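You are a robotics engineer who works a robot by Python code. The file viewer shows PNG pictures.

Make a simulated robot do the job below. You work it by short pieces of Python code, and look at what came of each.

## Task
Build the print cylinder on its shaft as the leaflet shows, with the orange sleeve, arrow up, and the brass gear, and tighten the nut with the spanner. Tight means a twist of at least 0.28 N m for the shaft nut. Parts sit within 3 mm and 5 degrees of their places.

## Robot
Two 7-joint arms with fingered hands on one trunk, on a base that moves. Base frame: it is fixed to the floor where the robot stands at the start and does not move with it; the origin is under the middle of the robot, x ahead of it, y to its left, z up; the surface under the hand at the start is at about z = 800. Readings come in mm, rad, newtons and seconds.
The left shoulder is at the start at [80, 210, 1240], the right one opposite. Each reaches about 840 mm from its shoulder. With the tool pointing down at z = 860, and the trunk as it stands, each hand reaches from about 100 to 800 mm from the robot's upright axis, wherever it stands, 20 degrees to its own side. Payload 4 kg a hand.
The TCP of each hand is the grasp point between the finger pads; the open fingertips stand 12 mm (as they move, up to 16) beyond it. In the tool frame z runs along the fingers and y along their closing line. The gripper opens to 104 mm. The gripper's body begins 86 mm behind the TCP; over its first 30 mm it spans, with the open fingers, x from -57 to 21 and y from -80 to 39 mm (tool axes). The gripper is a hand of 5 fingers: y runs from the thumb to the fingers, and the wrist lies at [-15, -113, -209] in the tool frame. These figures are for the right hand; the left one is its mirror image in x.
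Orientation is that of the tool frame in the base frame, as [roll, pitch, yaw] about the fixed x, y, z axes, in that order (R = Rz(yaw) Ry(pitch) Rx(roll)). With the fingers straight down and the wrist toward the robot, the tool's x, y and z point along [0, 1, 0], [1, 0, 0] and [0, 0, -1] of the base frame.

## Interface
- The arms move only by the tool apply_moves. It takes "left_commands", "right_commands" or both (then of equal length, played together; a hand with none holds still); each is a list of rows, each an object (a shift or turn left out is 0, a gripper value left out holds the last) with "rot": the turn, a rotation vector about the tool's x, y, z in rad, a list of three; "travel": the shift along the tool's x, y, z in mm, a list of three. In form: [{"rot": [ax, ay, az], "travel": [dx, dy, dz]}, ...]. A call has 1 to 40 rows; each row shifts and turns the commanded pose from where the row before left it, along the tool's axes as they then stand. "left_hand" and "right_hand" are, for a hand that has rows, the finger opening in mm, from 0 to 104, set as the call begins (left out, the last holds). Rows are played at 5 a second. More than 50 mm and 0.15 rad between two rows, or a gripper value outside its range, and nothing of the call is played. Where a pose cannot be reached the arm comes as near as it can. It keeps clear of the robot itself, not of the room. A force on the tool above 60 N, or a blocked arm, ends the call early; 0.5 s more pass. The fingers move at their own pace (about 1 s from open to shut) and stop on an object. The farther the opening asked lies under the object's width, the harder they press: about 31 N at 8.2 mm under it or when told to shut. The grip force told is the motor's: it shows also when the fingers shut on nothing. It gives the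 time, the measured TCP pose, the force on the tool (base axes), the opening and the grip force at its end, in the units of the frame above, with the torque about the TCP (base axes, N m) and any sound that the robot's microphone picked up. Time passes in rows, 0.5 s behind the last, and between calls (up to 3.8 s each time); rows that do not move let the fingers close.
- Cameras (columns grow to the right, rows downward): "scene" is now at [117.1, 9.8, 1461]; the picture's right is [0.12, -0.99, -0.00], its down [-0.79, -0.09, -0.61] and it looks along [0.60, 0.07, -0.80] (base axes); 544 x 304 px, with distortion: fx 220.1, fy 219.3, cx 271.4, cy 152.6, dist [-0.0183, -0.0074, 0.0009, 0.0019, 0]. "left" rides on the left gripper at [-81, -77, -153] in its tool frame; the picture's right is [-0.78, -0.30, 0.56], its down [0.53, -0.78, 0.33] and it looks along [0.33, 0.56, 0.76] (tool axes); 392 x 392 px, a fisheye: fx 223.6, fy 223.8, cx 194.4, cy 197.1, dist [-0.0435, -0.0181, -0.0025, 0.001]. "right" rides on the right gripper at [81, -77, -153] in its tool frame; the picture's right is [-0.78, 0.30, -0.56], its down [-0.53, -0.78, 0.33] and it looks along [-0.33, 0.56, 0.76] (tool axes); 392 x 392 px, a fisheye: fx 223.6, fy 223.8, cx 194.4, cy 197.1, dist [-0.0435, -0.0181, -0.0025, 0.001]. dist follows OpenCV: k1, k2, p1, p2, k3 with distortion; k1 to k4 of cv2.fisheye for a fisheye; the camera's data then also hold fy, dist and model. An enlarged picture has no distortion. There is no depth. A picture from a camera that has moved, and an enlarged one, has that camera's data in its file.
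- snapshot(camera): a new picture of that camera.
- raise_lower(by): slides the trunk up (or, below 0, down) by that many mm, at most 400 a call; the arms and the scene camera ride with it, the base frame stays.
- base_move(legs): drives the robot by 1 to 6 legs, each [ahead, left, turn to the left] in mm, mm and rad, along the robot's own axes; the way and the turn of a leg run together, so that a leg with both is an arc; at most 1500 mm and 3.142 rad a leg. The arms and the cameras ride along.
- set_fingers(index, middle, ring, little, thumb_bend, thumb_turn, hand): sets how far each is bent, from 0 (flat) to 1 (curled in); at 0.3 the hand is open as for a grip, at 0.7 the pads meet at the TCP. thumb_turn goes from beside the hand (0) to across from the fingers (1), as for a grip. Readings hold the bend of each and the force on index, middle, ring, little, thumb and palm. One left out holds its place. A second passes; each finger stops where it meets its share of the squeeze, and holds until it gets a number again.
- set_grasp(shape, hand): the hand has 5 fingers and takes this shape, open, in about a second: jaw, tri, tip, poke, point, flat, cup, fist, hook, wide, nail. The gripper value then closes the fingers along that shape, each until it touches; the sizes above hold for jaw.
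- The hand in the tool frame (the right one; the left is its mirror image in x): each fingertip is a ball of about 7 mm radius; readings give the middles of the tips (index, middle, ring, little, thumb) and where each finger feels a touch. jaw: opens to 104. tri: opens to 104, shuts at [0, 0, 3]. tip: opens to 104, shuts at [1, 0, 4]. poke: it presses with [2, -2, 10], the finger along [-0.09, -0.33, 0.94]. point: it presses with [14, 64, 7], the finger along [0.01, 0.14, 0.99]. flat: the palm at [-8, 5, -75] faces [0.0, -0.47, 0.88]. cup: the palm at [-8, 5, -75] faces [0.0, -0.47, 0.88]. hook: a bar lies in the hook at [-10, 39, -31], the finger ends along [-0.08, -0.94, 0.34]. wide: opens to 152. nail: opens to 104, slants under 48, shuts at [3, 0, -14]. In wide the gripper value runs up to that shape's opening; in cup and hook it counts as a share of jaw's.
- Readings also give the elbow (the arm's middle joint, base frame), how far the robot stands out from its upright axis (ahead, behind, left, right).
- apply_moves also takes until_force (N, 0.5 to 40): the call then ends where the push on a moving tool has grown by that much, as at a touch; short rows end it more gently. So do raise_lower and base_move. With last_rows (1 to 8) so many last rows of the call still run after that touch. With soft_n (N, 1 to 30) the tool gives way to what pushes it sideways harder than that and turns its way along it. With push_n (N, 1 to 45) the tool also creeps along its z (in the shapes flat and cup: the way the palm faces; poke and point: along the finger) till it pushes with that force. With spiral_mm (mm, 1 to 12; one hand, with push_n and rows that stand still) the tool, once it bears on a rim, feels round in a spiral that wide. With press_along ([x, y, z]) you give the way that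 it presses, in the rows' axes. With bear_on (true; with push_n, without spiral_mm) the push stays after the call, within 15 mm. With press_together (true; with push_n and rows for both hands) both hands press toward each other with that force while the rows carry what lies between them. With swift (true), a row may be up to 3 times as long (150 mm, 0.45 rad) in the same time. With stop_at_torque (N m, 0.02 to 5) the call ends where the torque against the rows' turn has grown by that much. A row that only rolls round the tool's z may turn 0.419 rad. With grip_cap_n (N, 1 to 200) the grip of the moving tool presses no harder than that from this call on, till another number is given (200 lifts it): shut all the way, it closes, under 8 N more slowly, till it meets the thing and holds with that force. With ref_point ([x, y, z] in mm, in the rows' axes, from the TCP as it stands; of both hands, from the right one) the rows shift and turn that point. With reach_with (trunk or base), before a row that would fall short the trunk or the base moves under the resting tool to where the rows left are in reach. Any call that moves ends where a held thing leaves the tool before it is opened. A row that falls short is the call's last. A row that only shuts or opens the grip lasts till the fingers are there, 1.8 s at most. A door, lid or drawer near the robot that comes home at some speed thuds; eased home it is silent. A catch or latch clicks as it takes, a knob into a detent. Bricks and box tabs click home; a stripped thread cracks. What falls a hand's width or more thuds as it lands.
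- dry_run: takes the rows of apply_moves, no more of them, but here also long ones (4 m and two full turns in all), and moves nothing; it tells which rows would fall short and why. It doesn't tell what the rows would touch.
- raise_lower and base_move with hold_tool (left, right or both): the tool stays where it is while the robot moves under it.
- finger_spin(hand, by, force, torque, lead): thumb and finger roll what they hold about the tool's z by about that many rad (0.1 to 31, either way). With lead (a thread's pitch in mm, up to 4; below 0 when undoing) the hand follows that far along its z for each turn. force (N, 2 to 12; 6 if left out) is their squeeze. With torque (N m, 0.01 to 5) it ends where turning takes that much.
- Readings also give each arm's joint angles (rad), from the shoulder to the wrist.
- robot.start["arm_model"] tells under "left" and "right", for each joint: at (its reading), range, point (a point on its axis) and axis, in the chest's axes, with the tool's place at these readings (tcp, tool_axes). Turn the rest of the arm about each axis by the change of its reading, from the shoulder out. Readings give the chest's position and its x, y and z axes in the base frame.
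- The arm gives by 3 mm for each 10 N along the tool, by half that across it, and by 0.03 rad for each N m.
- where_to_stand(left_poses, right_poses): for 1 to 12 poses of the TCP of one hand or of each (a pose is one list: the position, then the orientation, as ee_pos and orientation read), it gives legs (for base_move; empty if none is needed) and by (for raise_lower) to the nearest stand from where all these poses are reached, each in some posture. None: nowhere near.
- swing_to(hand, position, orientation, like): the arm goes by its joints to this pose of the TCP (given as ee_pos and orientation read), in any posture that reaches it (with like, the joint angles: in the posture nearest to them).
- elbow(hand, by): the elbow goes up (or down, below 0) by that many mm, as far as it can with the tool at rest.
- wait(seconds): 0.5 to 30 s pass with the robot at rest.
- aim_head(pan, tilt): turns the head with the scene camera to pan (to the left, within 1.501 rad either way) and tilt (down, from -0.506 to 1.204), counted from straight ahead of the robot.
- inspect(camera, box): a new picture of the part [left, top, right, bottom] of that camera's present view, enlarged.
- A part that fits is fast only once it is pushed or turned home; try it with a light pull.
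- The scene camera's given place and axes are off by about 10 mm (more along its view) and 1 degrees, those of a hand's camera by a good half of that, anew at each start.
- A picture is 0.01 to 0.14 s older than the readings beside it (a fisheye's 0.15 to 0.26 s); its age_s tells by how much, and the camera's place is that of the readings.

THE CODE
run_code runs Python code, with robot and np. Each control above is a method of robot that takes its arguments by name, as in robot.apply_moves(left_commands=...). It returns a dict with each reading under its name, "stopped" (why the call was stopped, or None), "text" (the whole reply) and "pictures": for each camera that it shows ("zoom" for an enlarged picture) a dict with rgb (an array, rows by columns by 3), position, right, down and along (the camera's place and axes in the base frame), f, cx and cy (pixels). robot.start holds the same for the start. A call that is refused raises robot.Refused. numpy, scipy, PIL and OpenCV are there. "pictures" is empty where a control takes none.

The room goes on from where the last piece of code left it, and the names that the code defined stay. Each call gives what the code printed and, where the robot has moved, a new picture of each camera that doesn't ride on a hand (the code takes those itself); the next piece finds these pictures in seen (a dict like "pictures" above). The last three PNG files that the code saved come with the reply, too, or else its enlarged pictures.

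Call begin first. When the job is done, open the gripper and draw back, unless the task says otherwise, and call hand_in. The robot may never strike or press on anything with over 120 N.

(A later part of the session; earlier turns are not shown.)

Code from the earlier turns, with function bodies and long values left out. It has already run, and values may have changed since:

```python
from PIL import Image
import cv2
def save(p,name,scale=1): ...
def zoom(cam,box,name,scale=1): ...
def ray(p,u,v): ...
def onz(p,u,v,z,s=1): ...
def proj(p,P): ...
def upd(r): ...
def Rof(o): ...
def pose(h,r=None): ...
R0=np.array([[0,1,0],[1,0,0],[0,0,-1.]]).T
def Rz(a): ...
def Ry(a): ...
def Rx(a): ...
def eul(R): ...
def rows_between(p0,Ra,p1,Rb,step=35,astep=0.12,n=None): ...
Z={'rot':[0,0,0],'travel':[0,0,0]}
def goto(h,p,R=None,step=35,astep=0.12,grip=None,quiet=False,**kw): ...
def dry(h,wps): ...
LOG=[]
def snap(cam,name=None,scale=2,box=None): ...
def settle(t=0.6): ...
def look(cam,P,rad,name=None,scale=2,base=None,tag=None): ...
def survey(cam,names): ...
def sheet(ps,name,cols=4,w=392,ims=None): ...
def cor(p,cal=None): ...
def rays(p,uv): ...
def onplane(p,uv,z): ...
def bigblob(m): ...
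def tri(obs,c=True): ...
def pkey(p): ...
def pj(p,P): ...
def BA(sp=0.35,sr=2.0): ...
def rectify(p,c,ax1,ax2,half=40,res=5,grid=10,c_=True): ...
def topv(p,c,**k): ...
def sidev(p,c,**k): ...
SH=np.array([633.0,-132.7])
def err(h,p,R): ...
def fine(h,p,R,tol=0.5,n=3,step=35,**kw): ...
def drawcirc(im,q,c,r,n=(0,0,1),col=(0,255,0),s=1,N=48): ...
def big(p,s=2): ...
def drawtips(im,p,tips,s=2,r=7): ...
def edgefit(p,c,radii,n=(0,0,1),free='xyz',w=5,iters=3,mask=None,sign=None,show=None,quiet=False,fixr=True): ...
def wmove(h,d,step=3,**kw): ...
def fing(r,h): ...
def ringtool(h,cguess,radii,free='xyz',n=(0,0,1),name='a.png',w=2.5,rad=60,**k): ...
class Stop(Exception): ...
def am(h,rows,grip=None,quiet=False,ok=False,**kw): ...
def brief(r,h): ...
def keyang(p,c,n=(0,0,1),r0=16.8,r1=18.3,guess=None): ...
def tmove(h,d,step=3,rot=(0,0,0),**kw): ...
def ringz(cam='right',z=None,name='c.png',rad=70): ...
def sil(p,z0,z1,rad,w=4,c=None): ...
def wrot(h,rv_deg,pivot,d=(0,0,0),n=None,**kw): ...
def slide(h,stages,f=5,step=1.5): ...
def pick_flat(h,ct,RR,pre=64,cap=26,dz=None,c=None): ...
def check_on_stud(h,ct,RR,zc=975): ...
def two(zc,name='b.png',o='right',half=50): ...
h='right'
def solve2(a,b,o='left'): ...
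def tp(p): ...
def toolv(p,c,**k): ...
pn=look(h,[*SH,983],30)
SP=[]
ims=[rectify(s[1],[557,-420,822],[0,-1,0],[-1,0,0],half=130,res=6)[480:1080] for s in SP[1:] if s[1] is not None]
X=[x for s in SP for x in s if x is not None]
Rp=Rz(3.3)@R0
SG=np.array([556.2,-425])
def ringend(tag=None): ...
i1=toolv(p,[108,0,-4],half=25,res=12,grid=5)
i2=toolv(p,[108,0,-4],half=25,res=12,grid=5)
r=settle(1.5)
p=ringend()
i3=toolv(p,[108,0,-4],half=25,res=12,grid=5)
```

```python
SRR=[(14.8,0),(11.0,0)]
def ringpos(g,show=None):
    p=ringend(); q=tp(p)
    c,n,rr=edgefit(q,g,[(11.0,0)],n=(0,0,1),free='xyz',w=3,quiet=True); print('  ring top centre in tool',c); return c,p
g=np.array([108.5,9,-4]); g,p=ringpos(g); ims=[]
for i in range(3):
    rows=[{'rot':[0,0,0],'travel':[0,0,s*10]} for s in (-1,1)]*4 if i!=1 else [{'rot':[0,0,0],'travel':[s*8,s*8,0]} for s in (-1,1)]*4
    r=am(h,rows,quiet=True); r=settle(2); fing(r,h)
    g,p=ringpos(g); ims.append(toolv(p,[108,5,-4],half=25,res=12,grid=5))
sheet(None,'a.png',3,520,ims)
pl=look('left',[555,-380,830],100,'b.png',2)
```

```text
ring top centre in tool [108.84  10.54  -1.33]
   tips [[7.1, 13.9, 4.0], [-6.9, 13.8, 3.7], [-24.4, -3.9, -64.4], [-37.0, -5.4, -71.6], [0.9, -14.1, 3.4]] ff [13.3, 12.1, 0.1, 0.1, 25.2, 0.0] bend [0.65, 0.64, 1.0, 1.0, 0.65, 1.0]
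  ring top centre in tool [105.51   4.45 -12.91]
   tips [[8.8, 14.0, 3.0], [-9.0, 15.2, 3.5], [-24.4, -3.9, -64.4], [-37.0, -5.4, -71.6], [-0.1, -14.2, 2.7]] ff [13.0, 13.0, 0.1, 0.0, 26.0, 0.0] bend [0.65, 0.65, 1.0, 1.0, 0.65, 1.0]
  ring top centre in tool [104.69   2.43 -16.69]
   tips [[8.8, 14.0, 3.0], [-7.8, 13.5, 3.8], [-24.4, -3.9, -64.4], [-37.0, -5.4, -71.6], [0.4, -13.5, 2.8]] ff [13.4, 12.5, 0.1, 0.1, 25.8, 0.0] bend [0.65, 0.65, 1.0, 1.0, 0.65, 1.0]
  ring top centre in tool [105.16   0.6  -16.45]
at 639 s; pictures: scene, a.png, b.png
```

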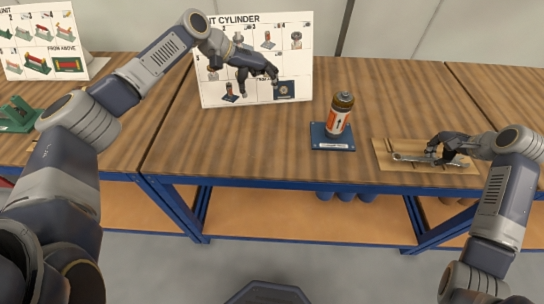

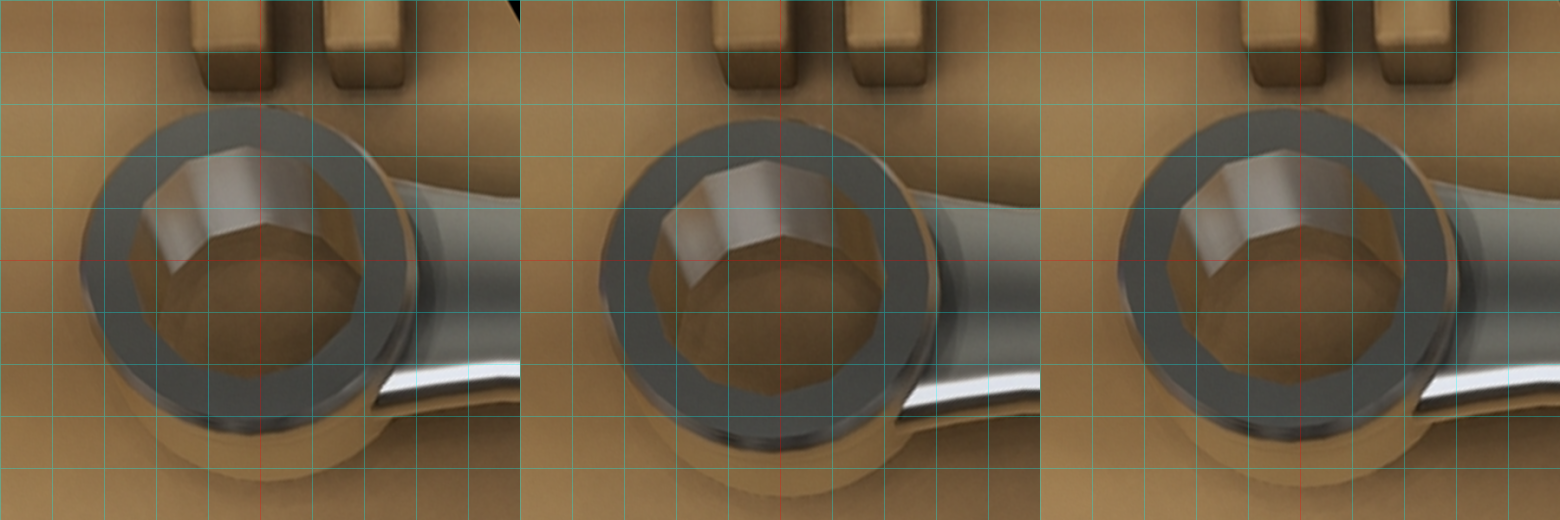

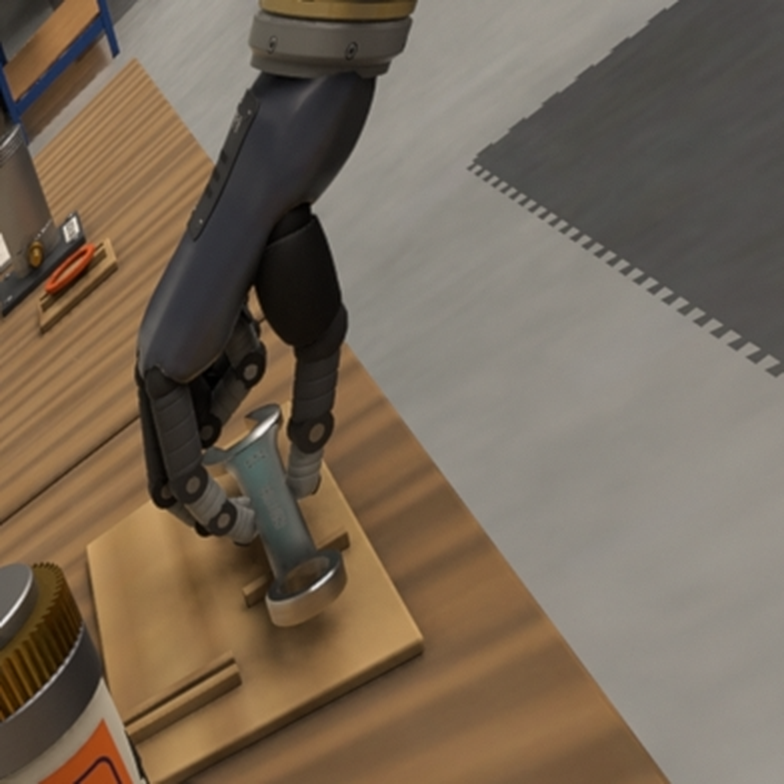

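```python
rc=np.array([109.3,3.8,-4]); Rq=Rz(16)@R0
Pq=np.r_[SH,1005]-Rq@rc; print(Pq)
dry(h,[([590,-400,1025],Rz(10)@R0),(Pq+[0,0,20],Rq),(Pq-[0,0,20],Rq),(np.r_[SH,985]-Rz(-45)@R0@rc,Rz(-45)@R0)])
r=goto(h,[560,-425,860],step=6)
r=goto(h,[600,-390,1022],Rz(10)@R0,step=8); fing(r,h)
r=goto(h,Pq+[0,0,18],Rq,step=8)
r=fine(h,Pq,Rq,step=4,n=1); fing(r,h)
settle(1.0); _=two(988,'b.png',o='left',half=30)
p=look(h,[*SH,995],32); i1=topv(p,[*SH,1005],half=25,res=14,grid=5); i2=toolv(p,[108,5,-4],half=25,res=14,grid=5)
sheet(None,'a.png',2,700,[i1,i2])
```

```text
[ 659.47 -238.81 1001.  ]
every row is in reach
right fingertips at the last pose, as now bent (base frame): [[568.0, -211.0, 979.0], [556.0, -223.0, 977.0], [532.0, -223.0, 1046.0], [522.0, -231.0, 1052.0], [543.0, -197.0, 978.0]]
right t 640.7 pos [ 561.3 -424.9  859.2] ori [180.    0.1  93.2] F [-0.4, -1.6, -2.2] T [0.0, -0.02, 0.02] gap 12.8 grip 26.1
right t 645.5 pos [ 599.5 -389.4 1023.9] ori [180.   -0.2 100.2] F [0.2, -0.6, -1.9] T [0.01, 0.01, 0.0] gap 12.0 grip 26.3
   tips [[10.3, 14.4, 3.5], [-7.8, 13.5, 3.8], [-24.4, -3.9, -64.4], [-37.0, -5.4, -71.6], [0.4, -13.5, 2.8]] ff [12.6, 12.5, 0.0, 0.1, 25.3, 0.0] bend [0.65, 0.65, 1.0, 1.0, 0.65, 1.0]
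right t 650.1 pos [ 658.  -239.1 1019.2] ori [180.   -0.1 105.7] F [-0.4, -0.7, -1.2] T [0.02, -0.02, -0.03] gap 11.9 grip 26.3
right t 652.7 pos [ 659.1 -240.  1000.2] ori [-179.9    0.   106.2] F [-1.2, 0.4, -1.1] T [0.01, -0.03, -0.02] gap 11.9 grip 26.6
   err [0.37 1.19 0.8 ] [ 0.04 -0.14 -0.23] tries 0
   tips [[10.3, 14.4, 3.5], [-9.0, 14.8, 4.5], [-24.4, -3.9, -64.4], [-37.0, -5.4, -71.6], [0.4, -13.5, 2.8]] ff [13.4, 11.7, 0.0, 0.0, 25.0, 0.1] bend [0.65, 0.64, 1.0, 1.0, 0.65, 1.0]
at 654 s; pictures: scene, b.png, a.png
```

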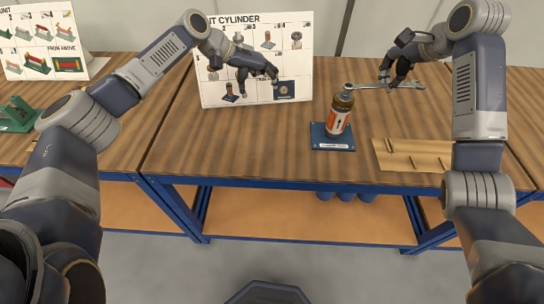

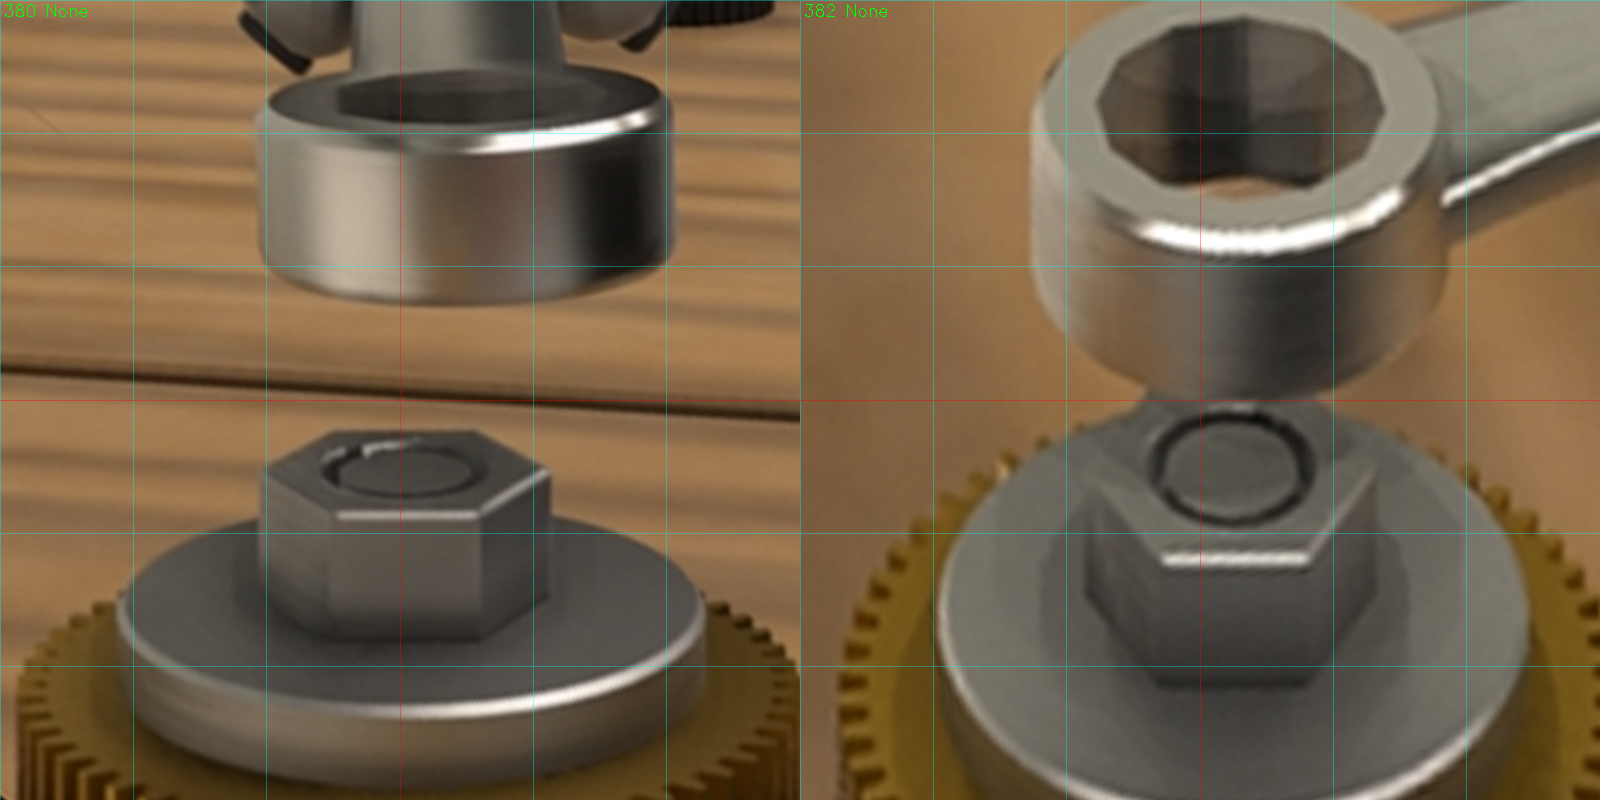

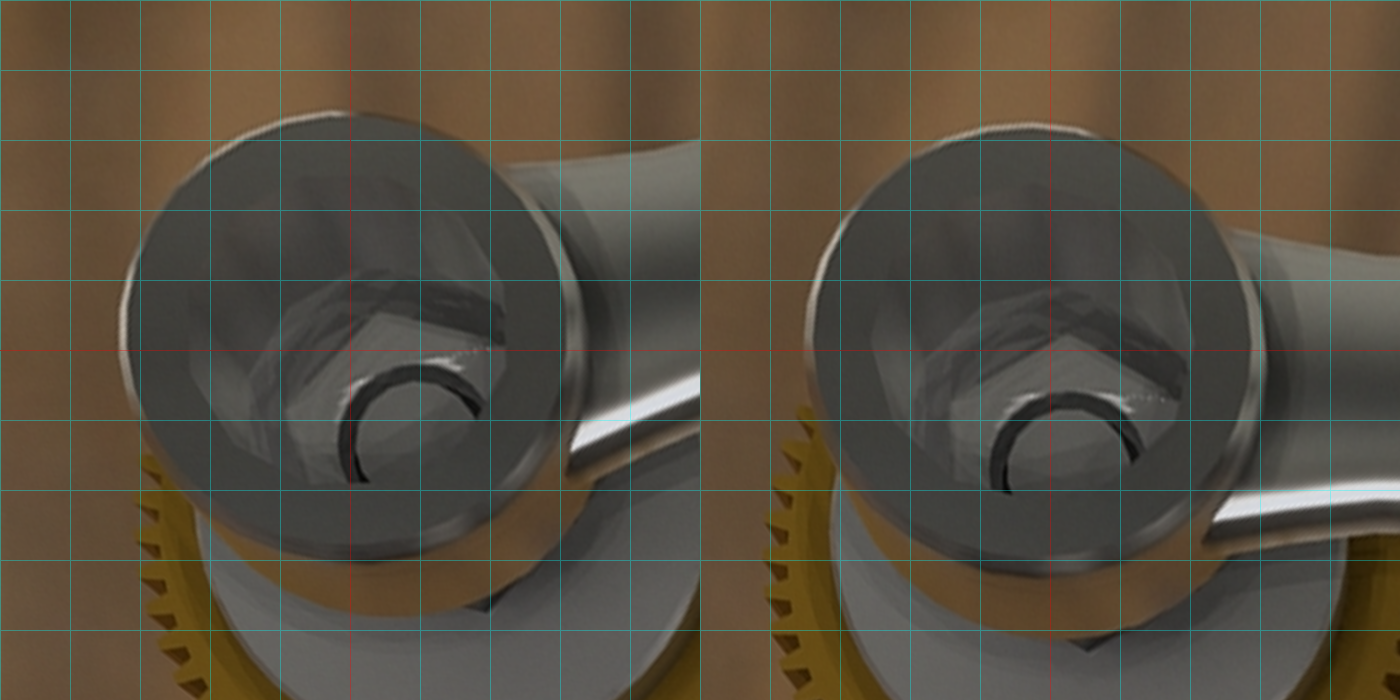

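```python
d=solve2(4.6,0.6); print(d)
rv=-2.0*np.array([0.961,0.276,0])-1.5*np.array([-0.276,0.961,0])
r=wrot(h,rv,[*(SH+d),1004],np.r_[-d,0],n=4)
r=wmove(h,[0,0,-12],2,until_force=2.5); settle(1.0)
_=two(985,'b.png',o='left',half=25)
p=look(h,[*SH,990],32); i1=topv(p,[*SH,998.5],half=25,res=14,grid=5); i2=topv(p,[*SH,983],half=25,res=14,grid=5)
sheet(None,'a.png',2,700,[i1,i2])
```

```text
[-5.01  0.76]
right t 654.9 pos [ 663.7 -240.2 1004.3] ori [178.4   2.1 106.2] F [0.3, 0.1, -1.7] T [0.0, -0.03, 0.0] gap 12.3 grip 25.7
right t 656.5 pos [ 665.2 -240.4  991.8] ori [178.4   2.1 106.2] F [-0.2, -0.7, -1.3] T [-0.01, 0.03, 0.0] gap 12.3 grip 25.6
at 657 s; pictures: scene, b.png, a.png
```

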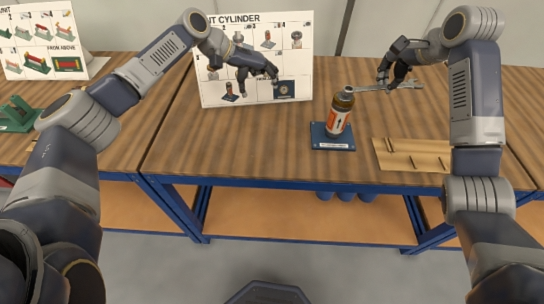

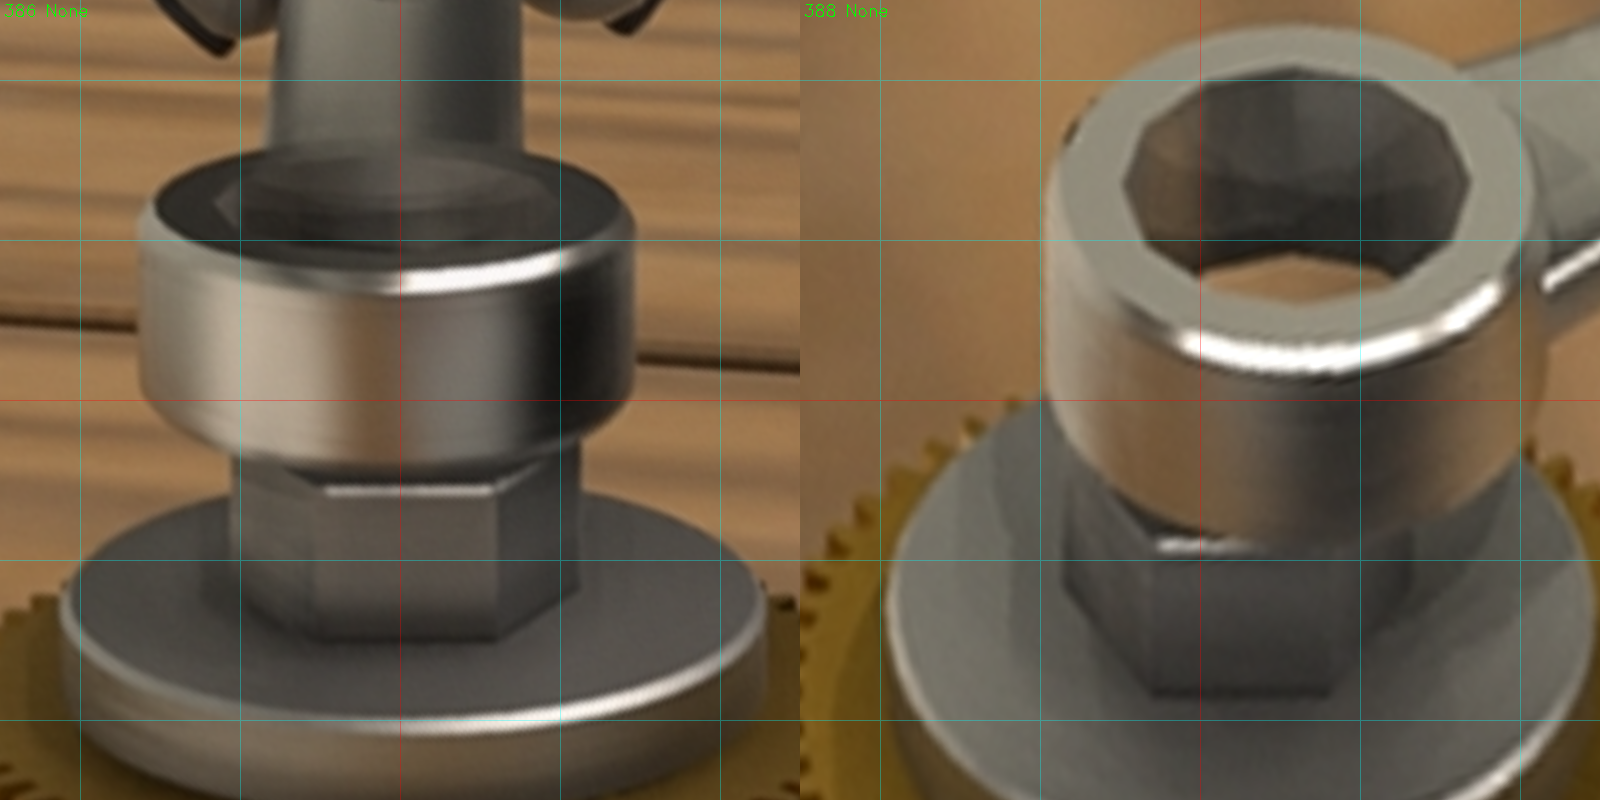

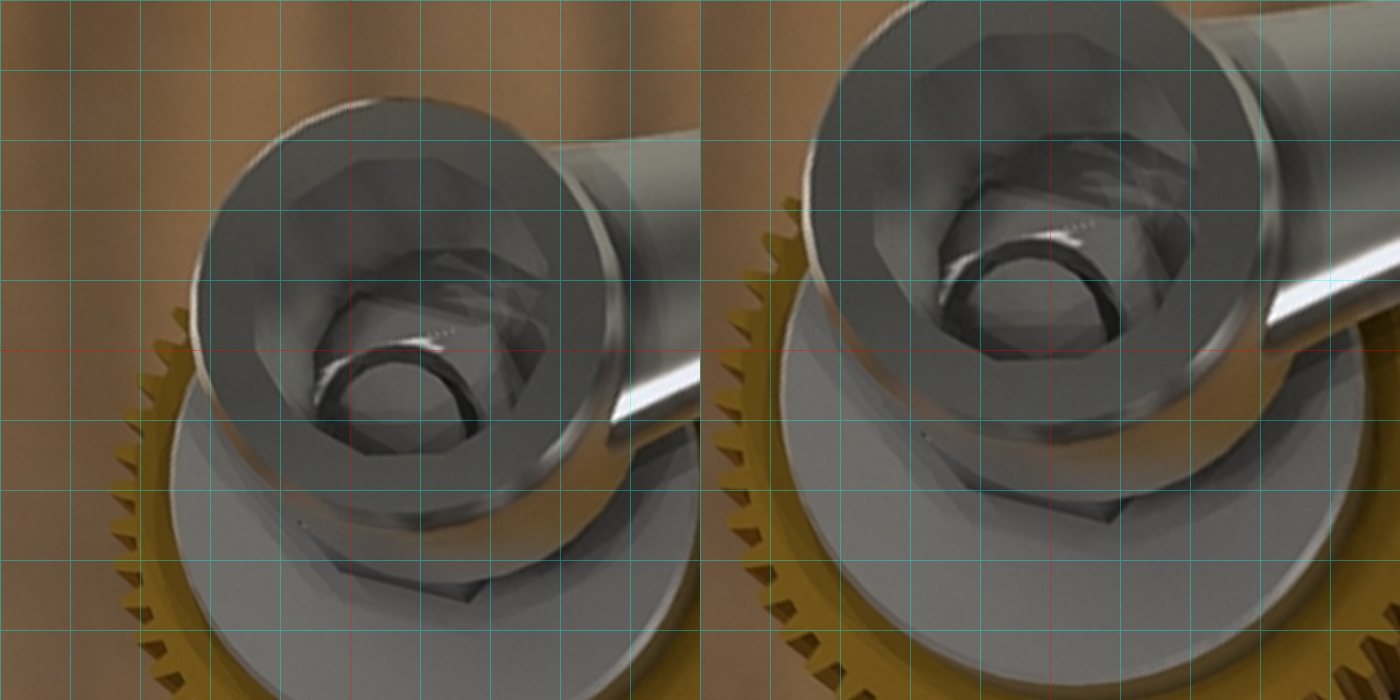

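```python
d=solve2(-1.2,3.65); print(d)
r=wmove(h,np.r_[-d,0],1.0); settle(1.0)
_=two(985,'b.png',o='left',half=25)
p=look(h,[*SH,990],32); i1=topv(p,[*SH,998],half=25,res=14,grid=5); i2=topv(p,[*SH,983],half=25,res=14,grid=5)
sheet(None,'a.png',2,700,[i1,i2])
```

```text
[ 2.55 -4.49]
right t 659.0 pos [ 662.7 -236.6  992. ] ori [178.4   2.1 106.2] F [-1.1, -0.6, -1.8] T [0.0, 0.03, -0.03] gap 12.3 grip 25.6
at 660 s; pictures: scene, b.png, a.png
```

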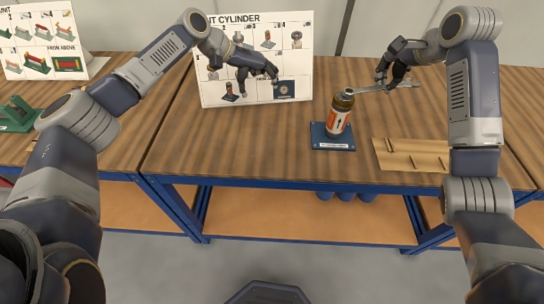

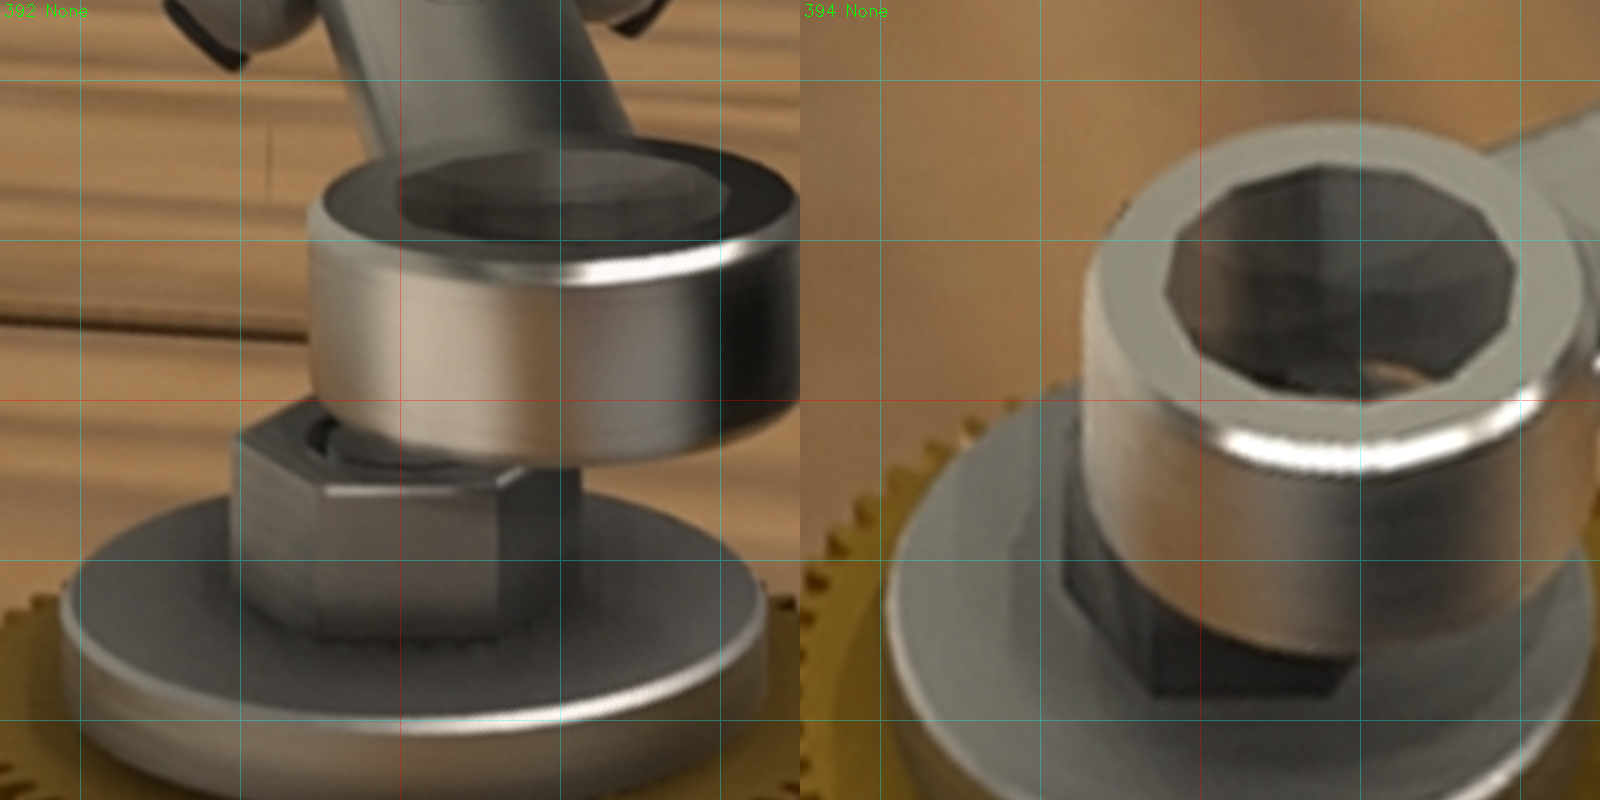

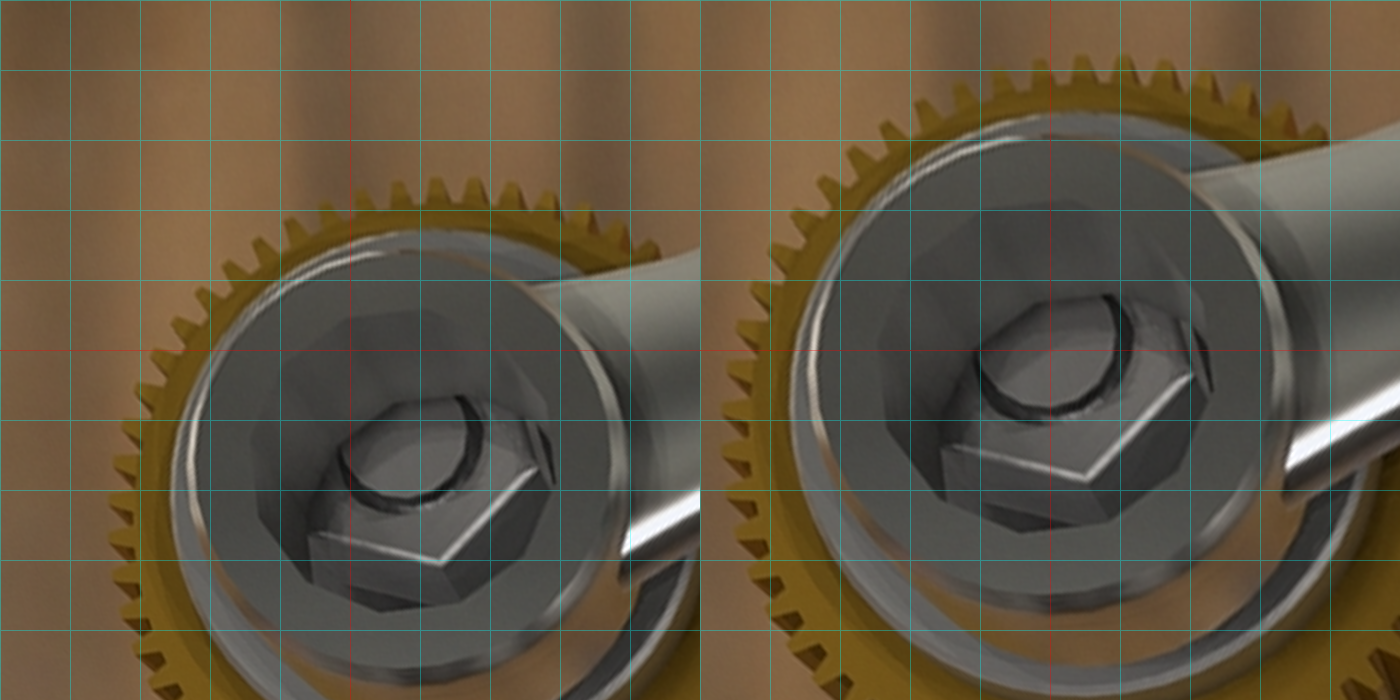

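```python
ims=[]
for i in range(3):
    r=settle(1.5); fing(r,h); print(r.get('right_touch'))
    p=ringend(); ims.append(toolv(p,[108,0,-8],half=30,res=8,grid=5))
r=wmove(h,[0,0,25],3)
r=goto(h,[610,-390,1015],Rz(8)@R0,step=7); fing(r,h)
r=goto(h,[555.3,-425.5,845],Rz(3.2)@R0,step=7); r=settle(); fing(r,h)
p=ringend(); ims.append(toolv(p,[108,0,-8],half=30,res=8,grid=5))
sheet(None,'a.png',4,400,ims)
p2=look('scene',[*SG,835],170,'b.png',2)
```

```text
tips [[9.6, 14.4, 3.9], [-9.1, 14.8, 3.9], [-24.4, -3.9, -64.4], [-37.0, -5.4, -71.6], [-1.3, -13.9, 3.2]] ff [14.1, 12.4, 0.0, 0.1, 26.4, 0.0] bend [0.65, 0.64, 1.0, 1.0, 0.65, 1.0]
[[10.0, 9.8, 2.9], [-10.1, 10.6, 4.1], None, None, [-1.2, -9.0, 2.8]]
   tips [[6.3, 15.1, 3.8], [-7.5, 14.4, 3.4], [-24.4, -3.9, -64.4], [-37.0, -5.4, -71.6], [1.0, -13.3, 3.1]] ff [13.6, 11.8, 0.1, 0.0, 25.4, 0.0] bend [0.64, 0.65, 1.0, 1.0, 0.65, 1.0]
[[6.2, 11.2, 4.4], [-7.2, 10.6, 2.2], None, None, [0.5, -10.3, 3.3]]
   tips [[7.1, 14.1, 3.5], [-7.5, 14.4, 3.4], [-24.4, -3.9, -64.4], [-37.0, -5.4, -71.6], [-0.1, -14.6, 2.5]] ff [12.6, 11.9, 0.1, 0.0, 24.2, 0.0] bend [0.65, 0.65, 1.0, 1.0, 0.65, 1.0]
[[7.4, 9.9, 2.8], [-6.4, 10.2, 3.6], None, None, [0.2, -10.0, 3.2]]
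right t 666.6 pos [ 661.4 -236.7 1016.5] ori [178.4   2.1 106.2] F [0.4, -0.1, -1.3] T [0.01, -0.01, 0.03] gap 12.3 grip 26.0
right t 671.8 pos [ 608.9 -389.8 1016.6] ori [179.9   0.2  98.1] F [0.3, 0.1, -1.7] T [-0.01, 0.02, -0.05] gap 12.3 grip 25.9
   tips [[9.2, 13.5, 3.6], [-7.2, 14.1, 3.2], [-24.4, -3.9, -64.4], [-37.0, -5.4, -71.6], [0.9, -14.3, 3.2]] ff [12.9, 13.2, 0.0, 0.0, 26.0, 0.0] bend [0.65, 0.65, 1.0, 1.0, 0.65, 1.0]
right t 677.6 pos [ 555.6 -423.6  843. ] ori [180.   -0.3  93.2] F [0.8, 0.4, -1.8] T [-0.02, 0.02, 0.0] gap 12.3 grip 26.1
   tips [[9.2, 13.5, 3.6], [-8.1, 15.0, 4.6], [-24.4, -3.9, -64.4], [-37.0, -5.4, -71.6], [0.1, -13.6, 2.8]] ff [12.2, 13.2, 0.0, 0.0, 25.3, 0.0] bend [0.64, 0.64, 1.0, 1.0, 0.65, 1.0]
at 678 s; pictures: scene, a.png, b.png
```

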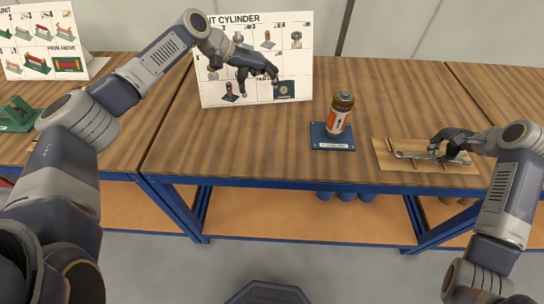

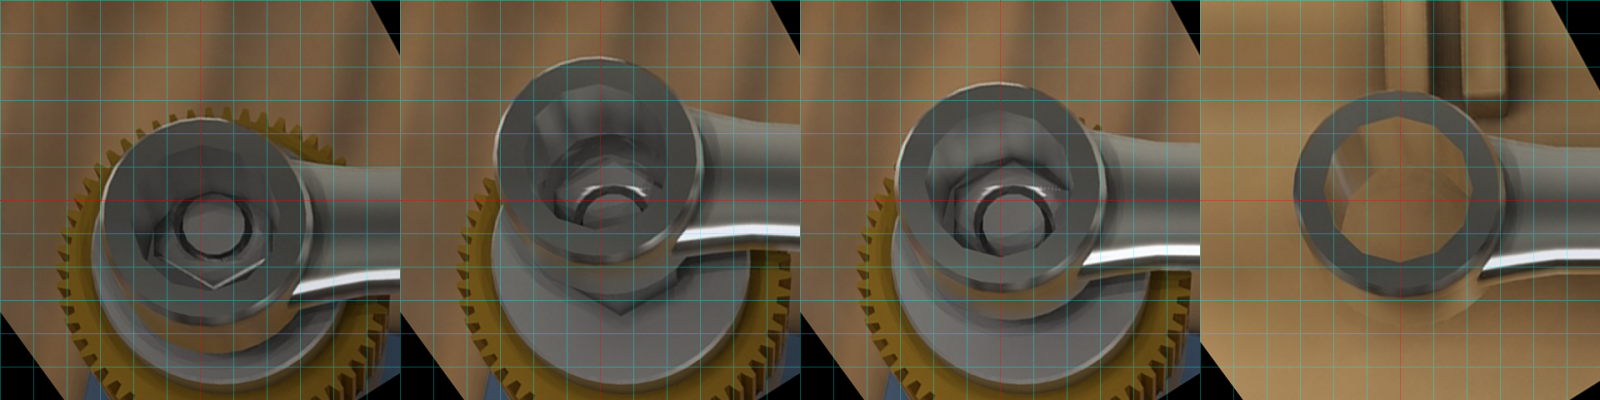

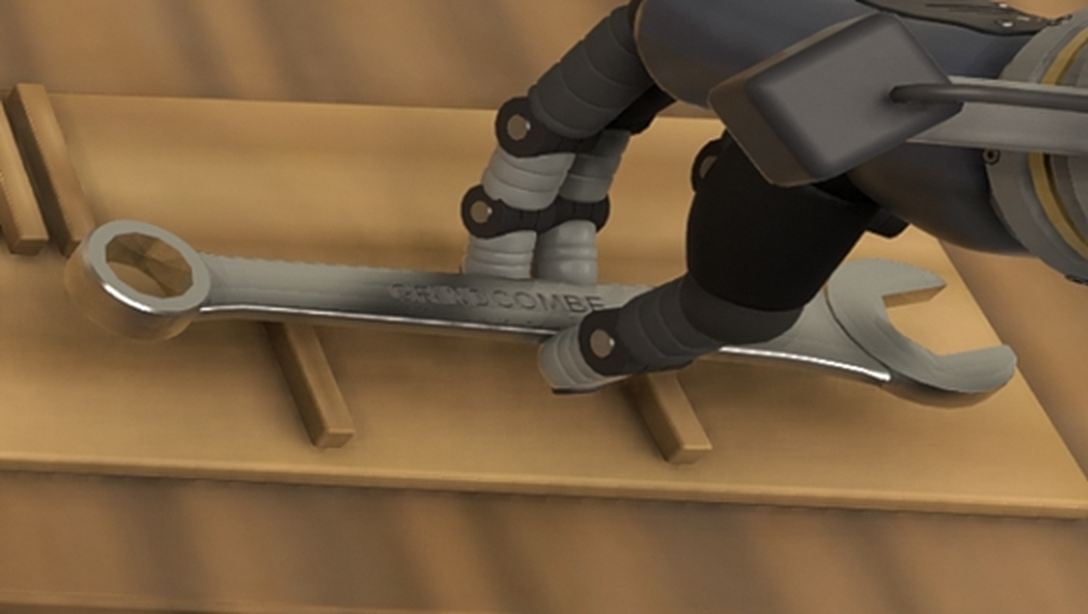

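```python
def ringxy(z=-8,x0=108):
    p0,Ra=pose(h); p=look(h,p0+Ra@[x0,0,z],35)
    im=toolv(p,[x0,0,z],half=35,res=6,grid=0).astype(np.float32)
    g=np.sqrt(sum(cv2.Sobel(im[...,k],cv2.CV_32F,1,0)**2+cv2.Sobel(im[...,k],cv2.CV_32F,0,1)**2 for k in range(3))); g=np.minimum(g,120)
    n=int(17*6); yy,xx=np.mgrid[-n:n+1,-n:n+1]/6.; rr=np.hypot(xx,yy)
    k=(np.exp(-(rr-15.3)**2/0.3)*(yy<4)+np.exp(-(rr-10.9)**2/0.3)).astype(np.float32); k-=k.mean()
    s=cv2.matchTemplate(g,k,cv2.TM_CCORR); j=np.unravel_index(s.argmax(),s.shape)
    return np.array([x0-((j[1]+n+.5)/6-35),-((j[0]+n+.5)/6-35)])
def sway(n=6,dt=0.5):
    out=[]
    for i in range(n):
        r=settle(dt+0.13*i); out.append(ringxy())
    out=np.array(out); print('  x',out[:,0],'y',out[:,1]); brief(r,h); fing(r,h); return out
r=wmove(h,[0,0,-15],2,until_force=3)
o=sway()
for cap in (16,10):
    r=am(h,[Z]*4,grip_cap_n=cap,quiet=True); print(cap); o=sway()
```

```text
right t 680.1 pos [ 556.8 -425.3  827.5] ori [-179.9   -0.3   93.2] F [-0.6, -0.1, -1.5] T [0.0, -0.02, 0.01] gap 11.9 grip 26.4
  x [108.92 108.92 108.92 108.92 108.42 108.42] y [4.42 4.42 4.42 4.42 5.08 5.08]
right t 685.0 pos [ 556.8 -425.4  827.7] ori [-179.9   -0.3   93.2] F [0.05, 0.26, -1.72] T [0.0, -0.01, 0.01] gap 12.1 grip 26.0
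   tips [[8.9, 15.1, 4.3], [-8.6, 14.7, 3.1], [-24.4, -3.9, -64.4], [-37.0, -5.4, -71.6], [1.3, -14.0, 2.3]] ff [13.5, 11.4, 0.1, 0.0, 24.8, 0.0] bend [0.64, 0.64, 1.0, 1.0, 0.65, 1.0]
16
  x [107.58 107.58 107.58 107.58 107.58 107.58] y [3.42 3.42 3.42 3.42 3.42 3.42]
right t 691.1 pos [ 556.8 -425.4  827.7] ori [180.   -0.3  93.2] F [-0.16, 0.11, -1.68] T [0.04, -0.01, 0.02] gap 13.0 grip 16.0
   tips [[7.9, 15.6, 3.7], [-9.8, 15.4, 4.3], [-24.4, -3.9, -64.4], [-37.0, -5.4, -71.6], [-0.4, -15.1, 2.8]] ff [8.1, 6.8, 0.0, 0.1, 14.9, 0.0] bend [0.64, 0.64, 1.0, 1.0, 0.66, 1.0]
10
  x [108.08 107.75 107.58 107.75 107.75 107.75] y [4.75 2.75 2.58 2.75 3.25 3.25]
right t 696.9 pos [ 556.8 -425.4  827.7] ori [-179.9   -0.3   93.2] F [0.06, 0.06, -1.65] T [-0.01, -0.03, -0.01] gap 14.3 grip 10.1
   tips [[7.9, 15.6, 3.7], [-9.5, 15.3, 3.8], [-24.4, -3.9, -64.4], [-37.0, -5.4, -71.6], [-0.1, -14.3, 3.3]] ff [5.2, 4.7, 0.0, 0.0, 9.8, 0.0] bend [0.64, 0.64, 1.0, 1.0, 0.65, 1.0]
at 697 s; pictures: scene, 975_zoom.png, 978_zoom.png, 981_zoom.png
```

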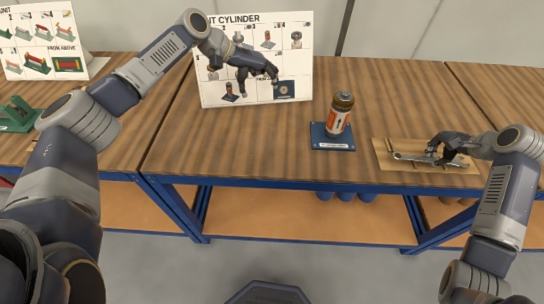

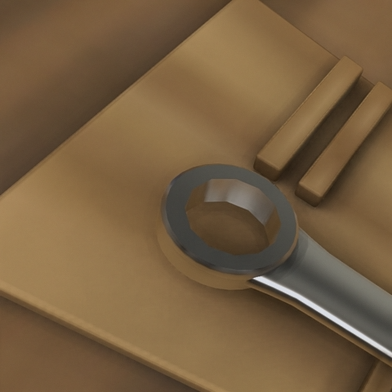

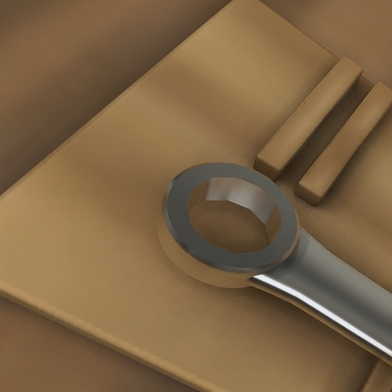

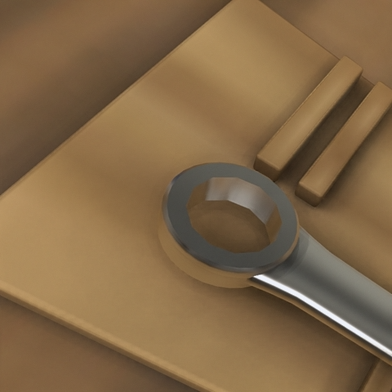

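```python
def sway2(n=8):
    out=[]
    for i in range(n):
        s=(-1)**i; am(h,[{'rot':[0,0,0],'travel':[s*1.0,s*1.0,-s*0.5]}]*3,quiet=True); r=settle(0.8); out.append(ringxy())
    out=np.array(out); print('  x',out[:,0],'y',out[:,1]); brief(r,h); fing(r,h); return out
r=am(h,[Z]*4,grip_cap_n=16,quiet=True); o=sway2(10)
r=am(h,[Z]*5,grip=13,grip_cap_n=30); fing(r,h); o=sway2(10)
save(LOG[-1],'a.png')
```

```text
x [107.75 107.92 108.08 108.08 108.08 108.08 108.42 108.25 108.08 108.25] y [4.25 4.25 2.08 1.92 2.25 2.25 4.58 3.58 3.58 3.58]
right t 715.4 pos [ 557.2 -425.3  827.9] ori [180.   -0.3  93.2] F [-0.07, 0.0, -1.37] T [-0.02, 0.03, 0.01] gap 12.1 grip 16.0
   tips [[8.4, 15.3, 3.6], [-9.5, 15.3, 3.8], [-24.4, -3.9, -64.4], [-37.0, -5.4, -71.6], [-0.3, -14.5, 4.4]] ff [8.5, 7.0, 0.1, 0.1, 15.3, 0.0] bend [0.64, 0.64, 1.0, 1.0, 0.67, 1.0]
right t 716.9 pos [ 556.8 -424.2  827.9] ori [180.   -0.3  93.2] F [0.02, 0.03, -0.3] T [0.0, 0.0, 0.0] gap 13.1 grip 0.0
   tips [[8.9, 13.9, 5.4], [-8.7, 15.9, 5.0], [-24.4, -3.9, -64.4], [-37.0, -5.4, -71.6], [-0.1, -16.1, 3.0]] ff [1.4, 0.3, 0.0, 0.1, 1.1, 0.1] bend [0.63, 0.63, 1.0, 1.0, 0.65, 1.0]
  x [101.92 103.58 103.08 105.08 100.92 102.08 100.25 101.92  99.75 101.42] y [-13.58 -12.08  -7.75  -5.75 -11.42  -9.42  -9.42  -7.25  -8.42  -6.75]
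right t 735.5 pos [ 557.6 -423.5  830.3] ori [179.8  -0.1  93.2] F [1.4, 1.46, 3.31] T [0.0, 0.06, 0.0] gap 12.7 grip 0.9
   tips [[9.4, 11.9, 3.1], [-7.9, 13.1, 3.5], [-25.1, -5.8, -56.7], [-35.4, -8.1, -63.5], [-0.2, -12.1, 3.4]] ff [0.5, 1.7, 0.0, 0.0, 1.4, 0.1] bend [0.66, 0.66, 0.96, 0.97, 0.66, 1.0]
at 736 s; pictures: scene, a.png
```

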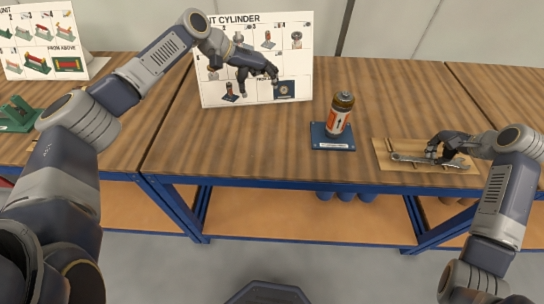

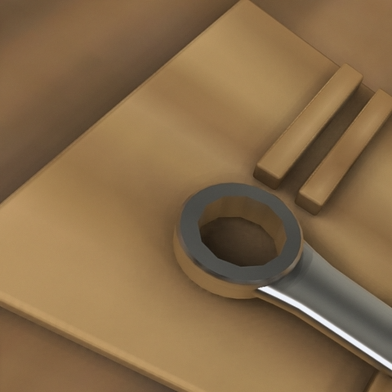

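```python
r=wmove(h,[0,0,10],2); r=am(h,[Z]*3,grip=44)
r=goto(h,[610,-450,880],Rz(12)@R0); settle()
b=snap(h); p=look(h,[557,-420,822],110,base=b); p1=look(h,[552,-370,822],60,base=b)
Image.fromarray(rectify(p,[557,-420,822],[0,-1,0],[-1,0,0],half=130,res=6)[480:1080]).save('a.png')
p2=look('scene',[*SG,825],170,'b.png',2)
```

```text
right t 737.0 pos [ 556.3 -425.   837.6] ori [179.9  -0.2  93.1] F [0.1, -0.2, 0.5] T [-0.03, -0.01, 0.0] gap 13.6 grip 0.0
right t 738.3 pos [ 556.3 -424.7  837.3] ori [179.9  -0.2  93.1] F [-0.06, -0.07, 0.14] T [0.0, -0.01, 0.01] gap 42.7 grip 0.0
right t 739.5 pos [ 609.5 -451.3  881.1] ori [-179.9    0.   102. ] F [-0.5, 0.2, -0.1] T [-0.03, 0.0, -0.02] gap 42.8 grip 0.1
at 740 s; pictures: scene, a.png, b.png
```

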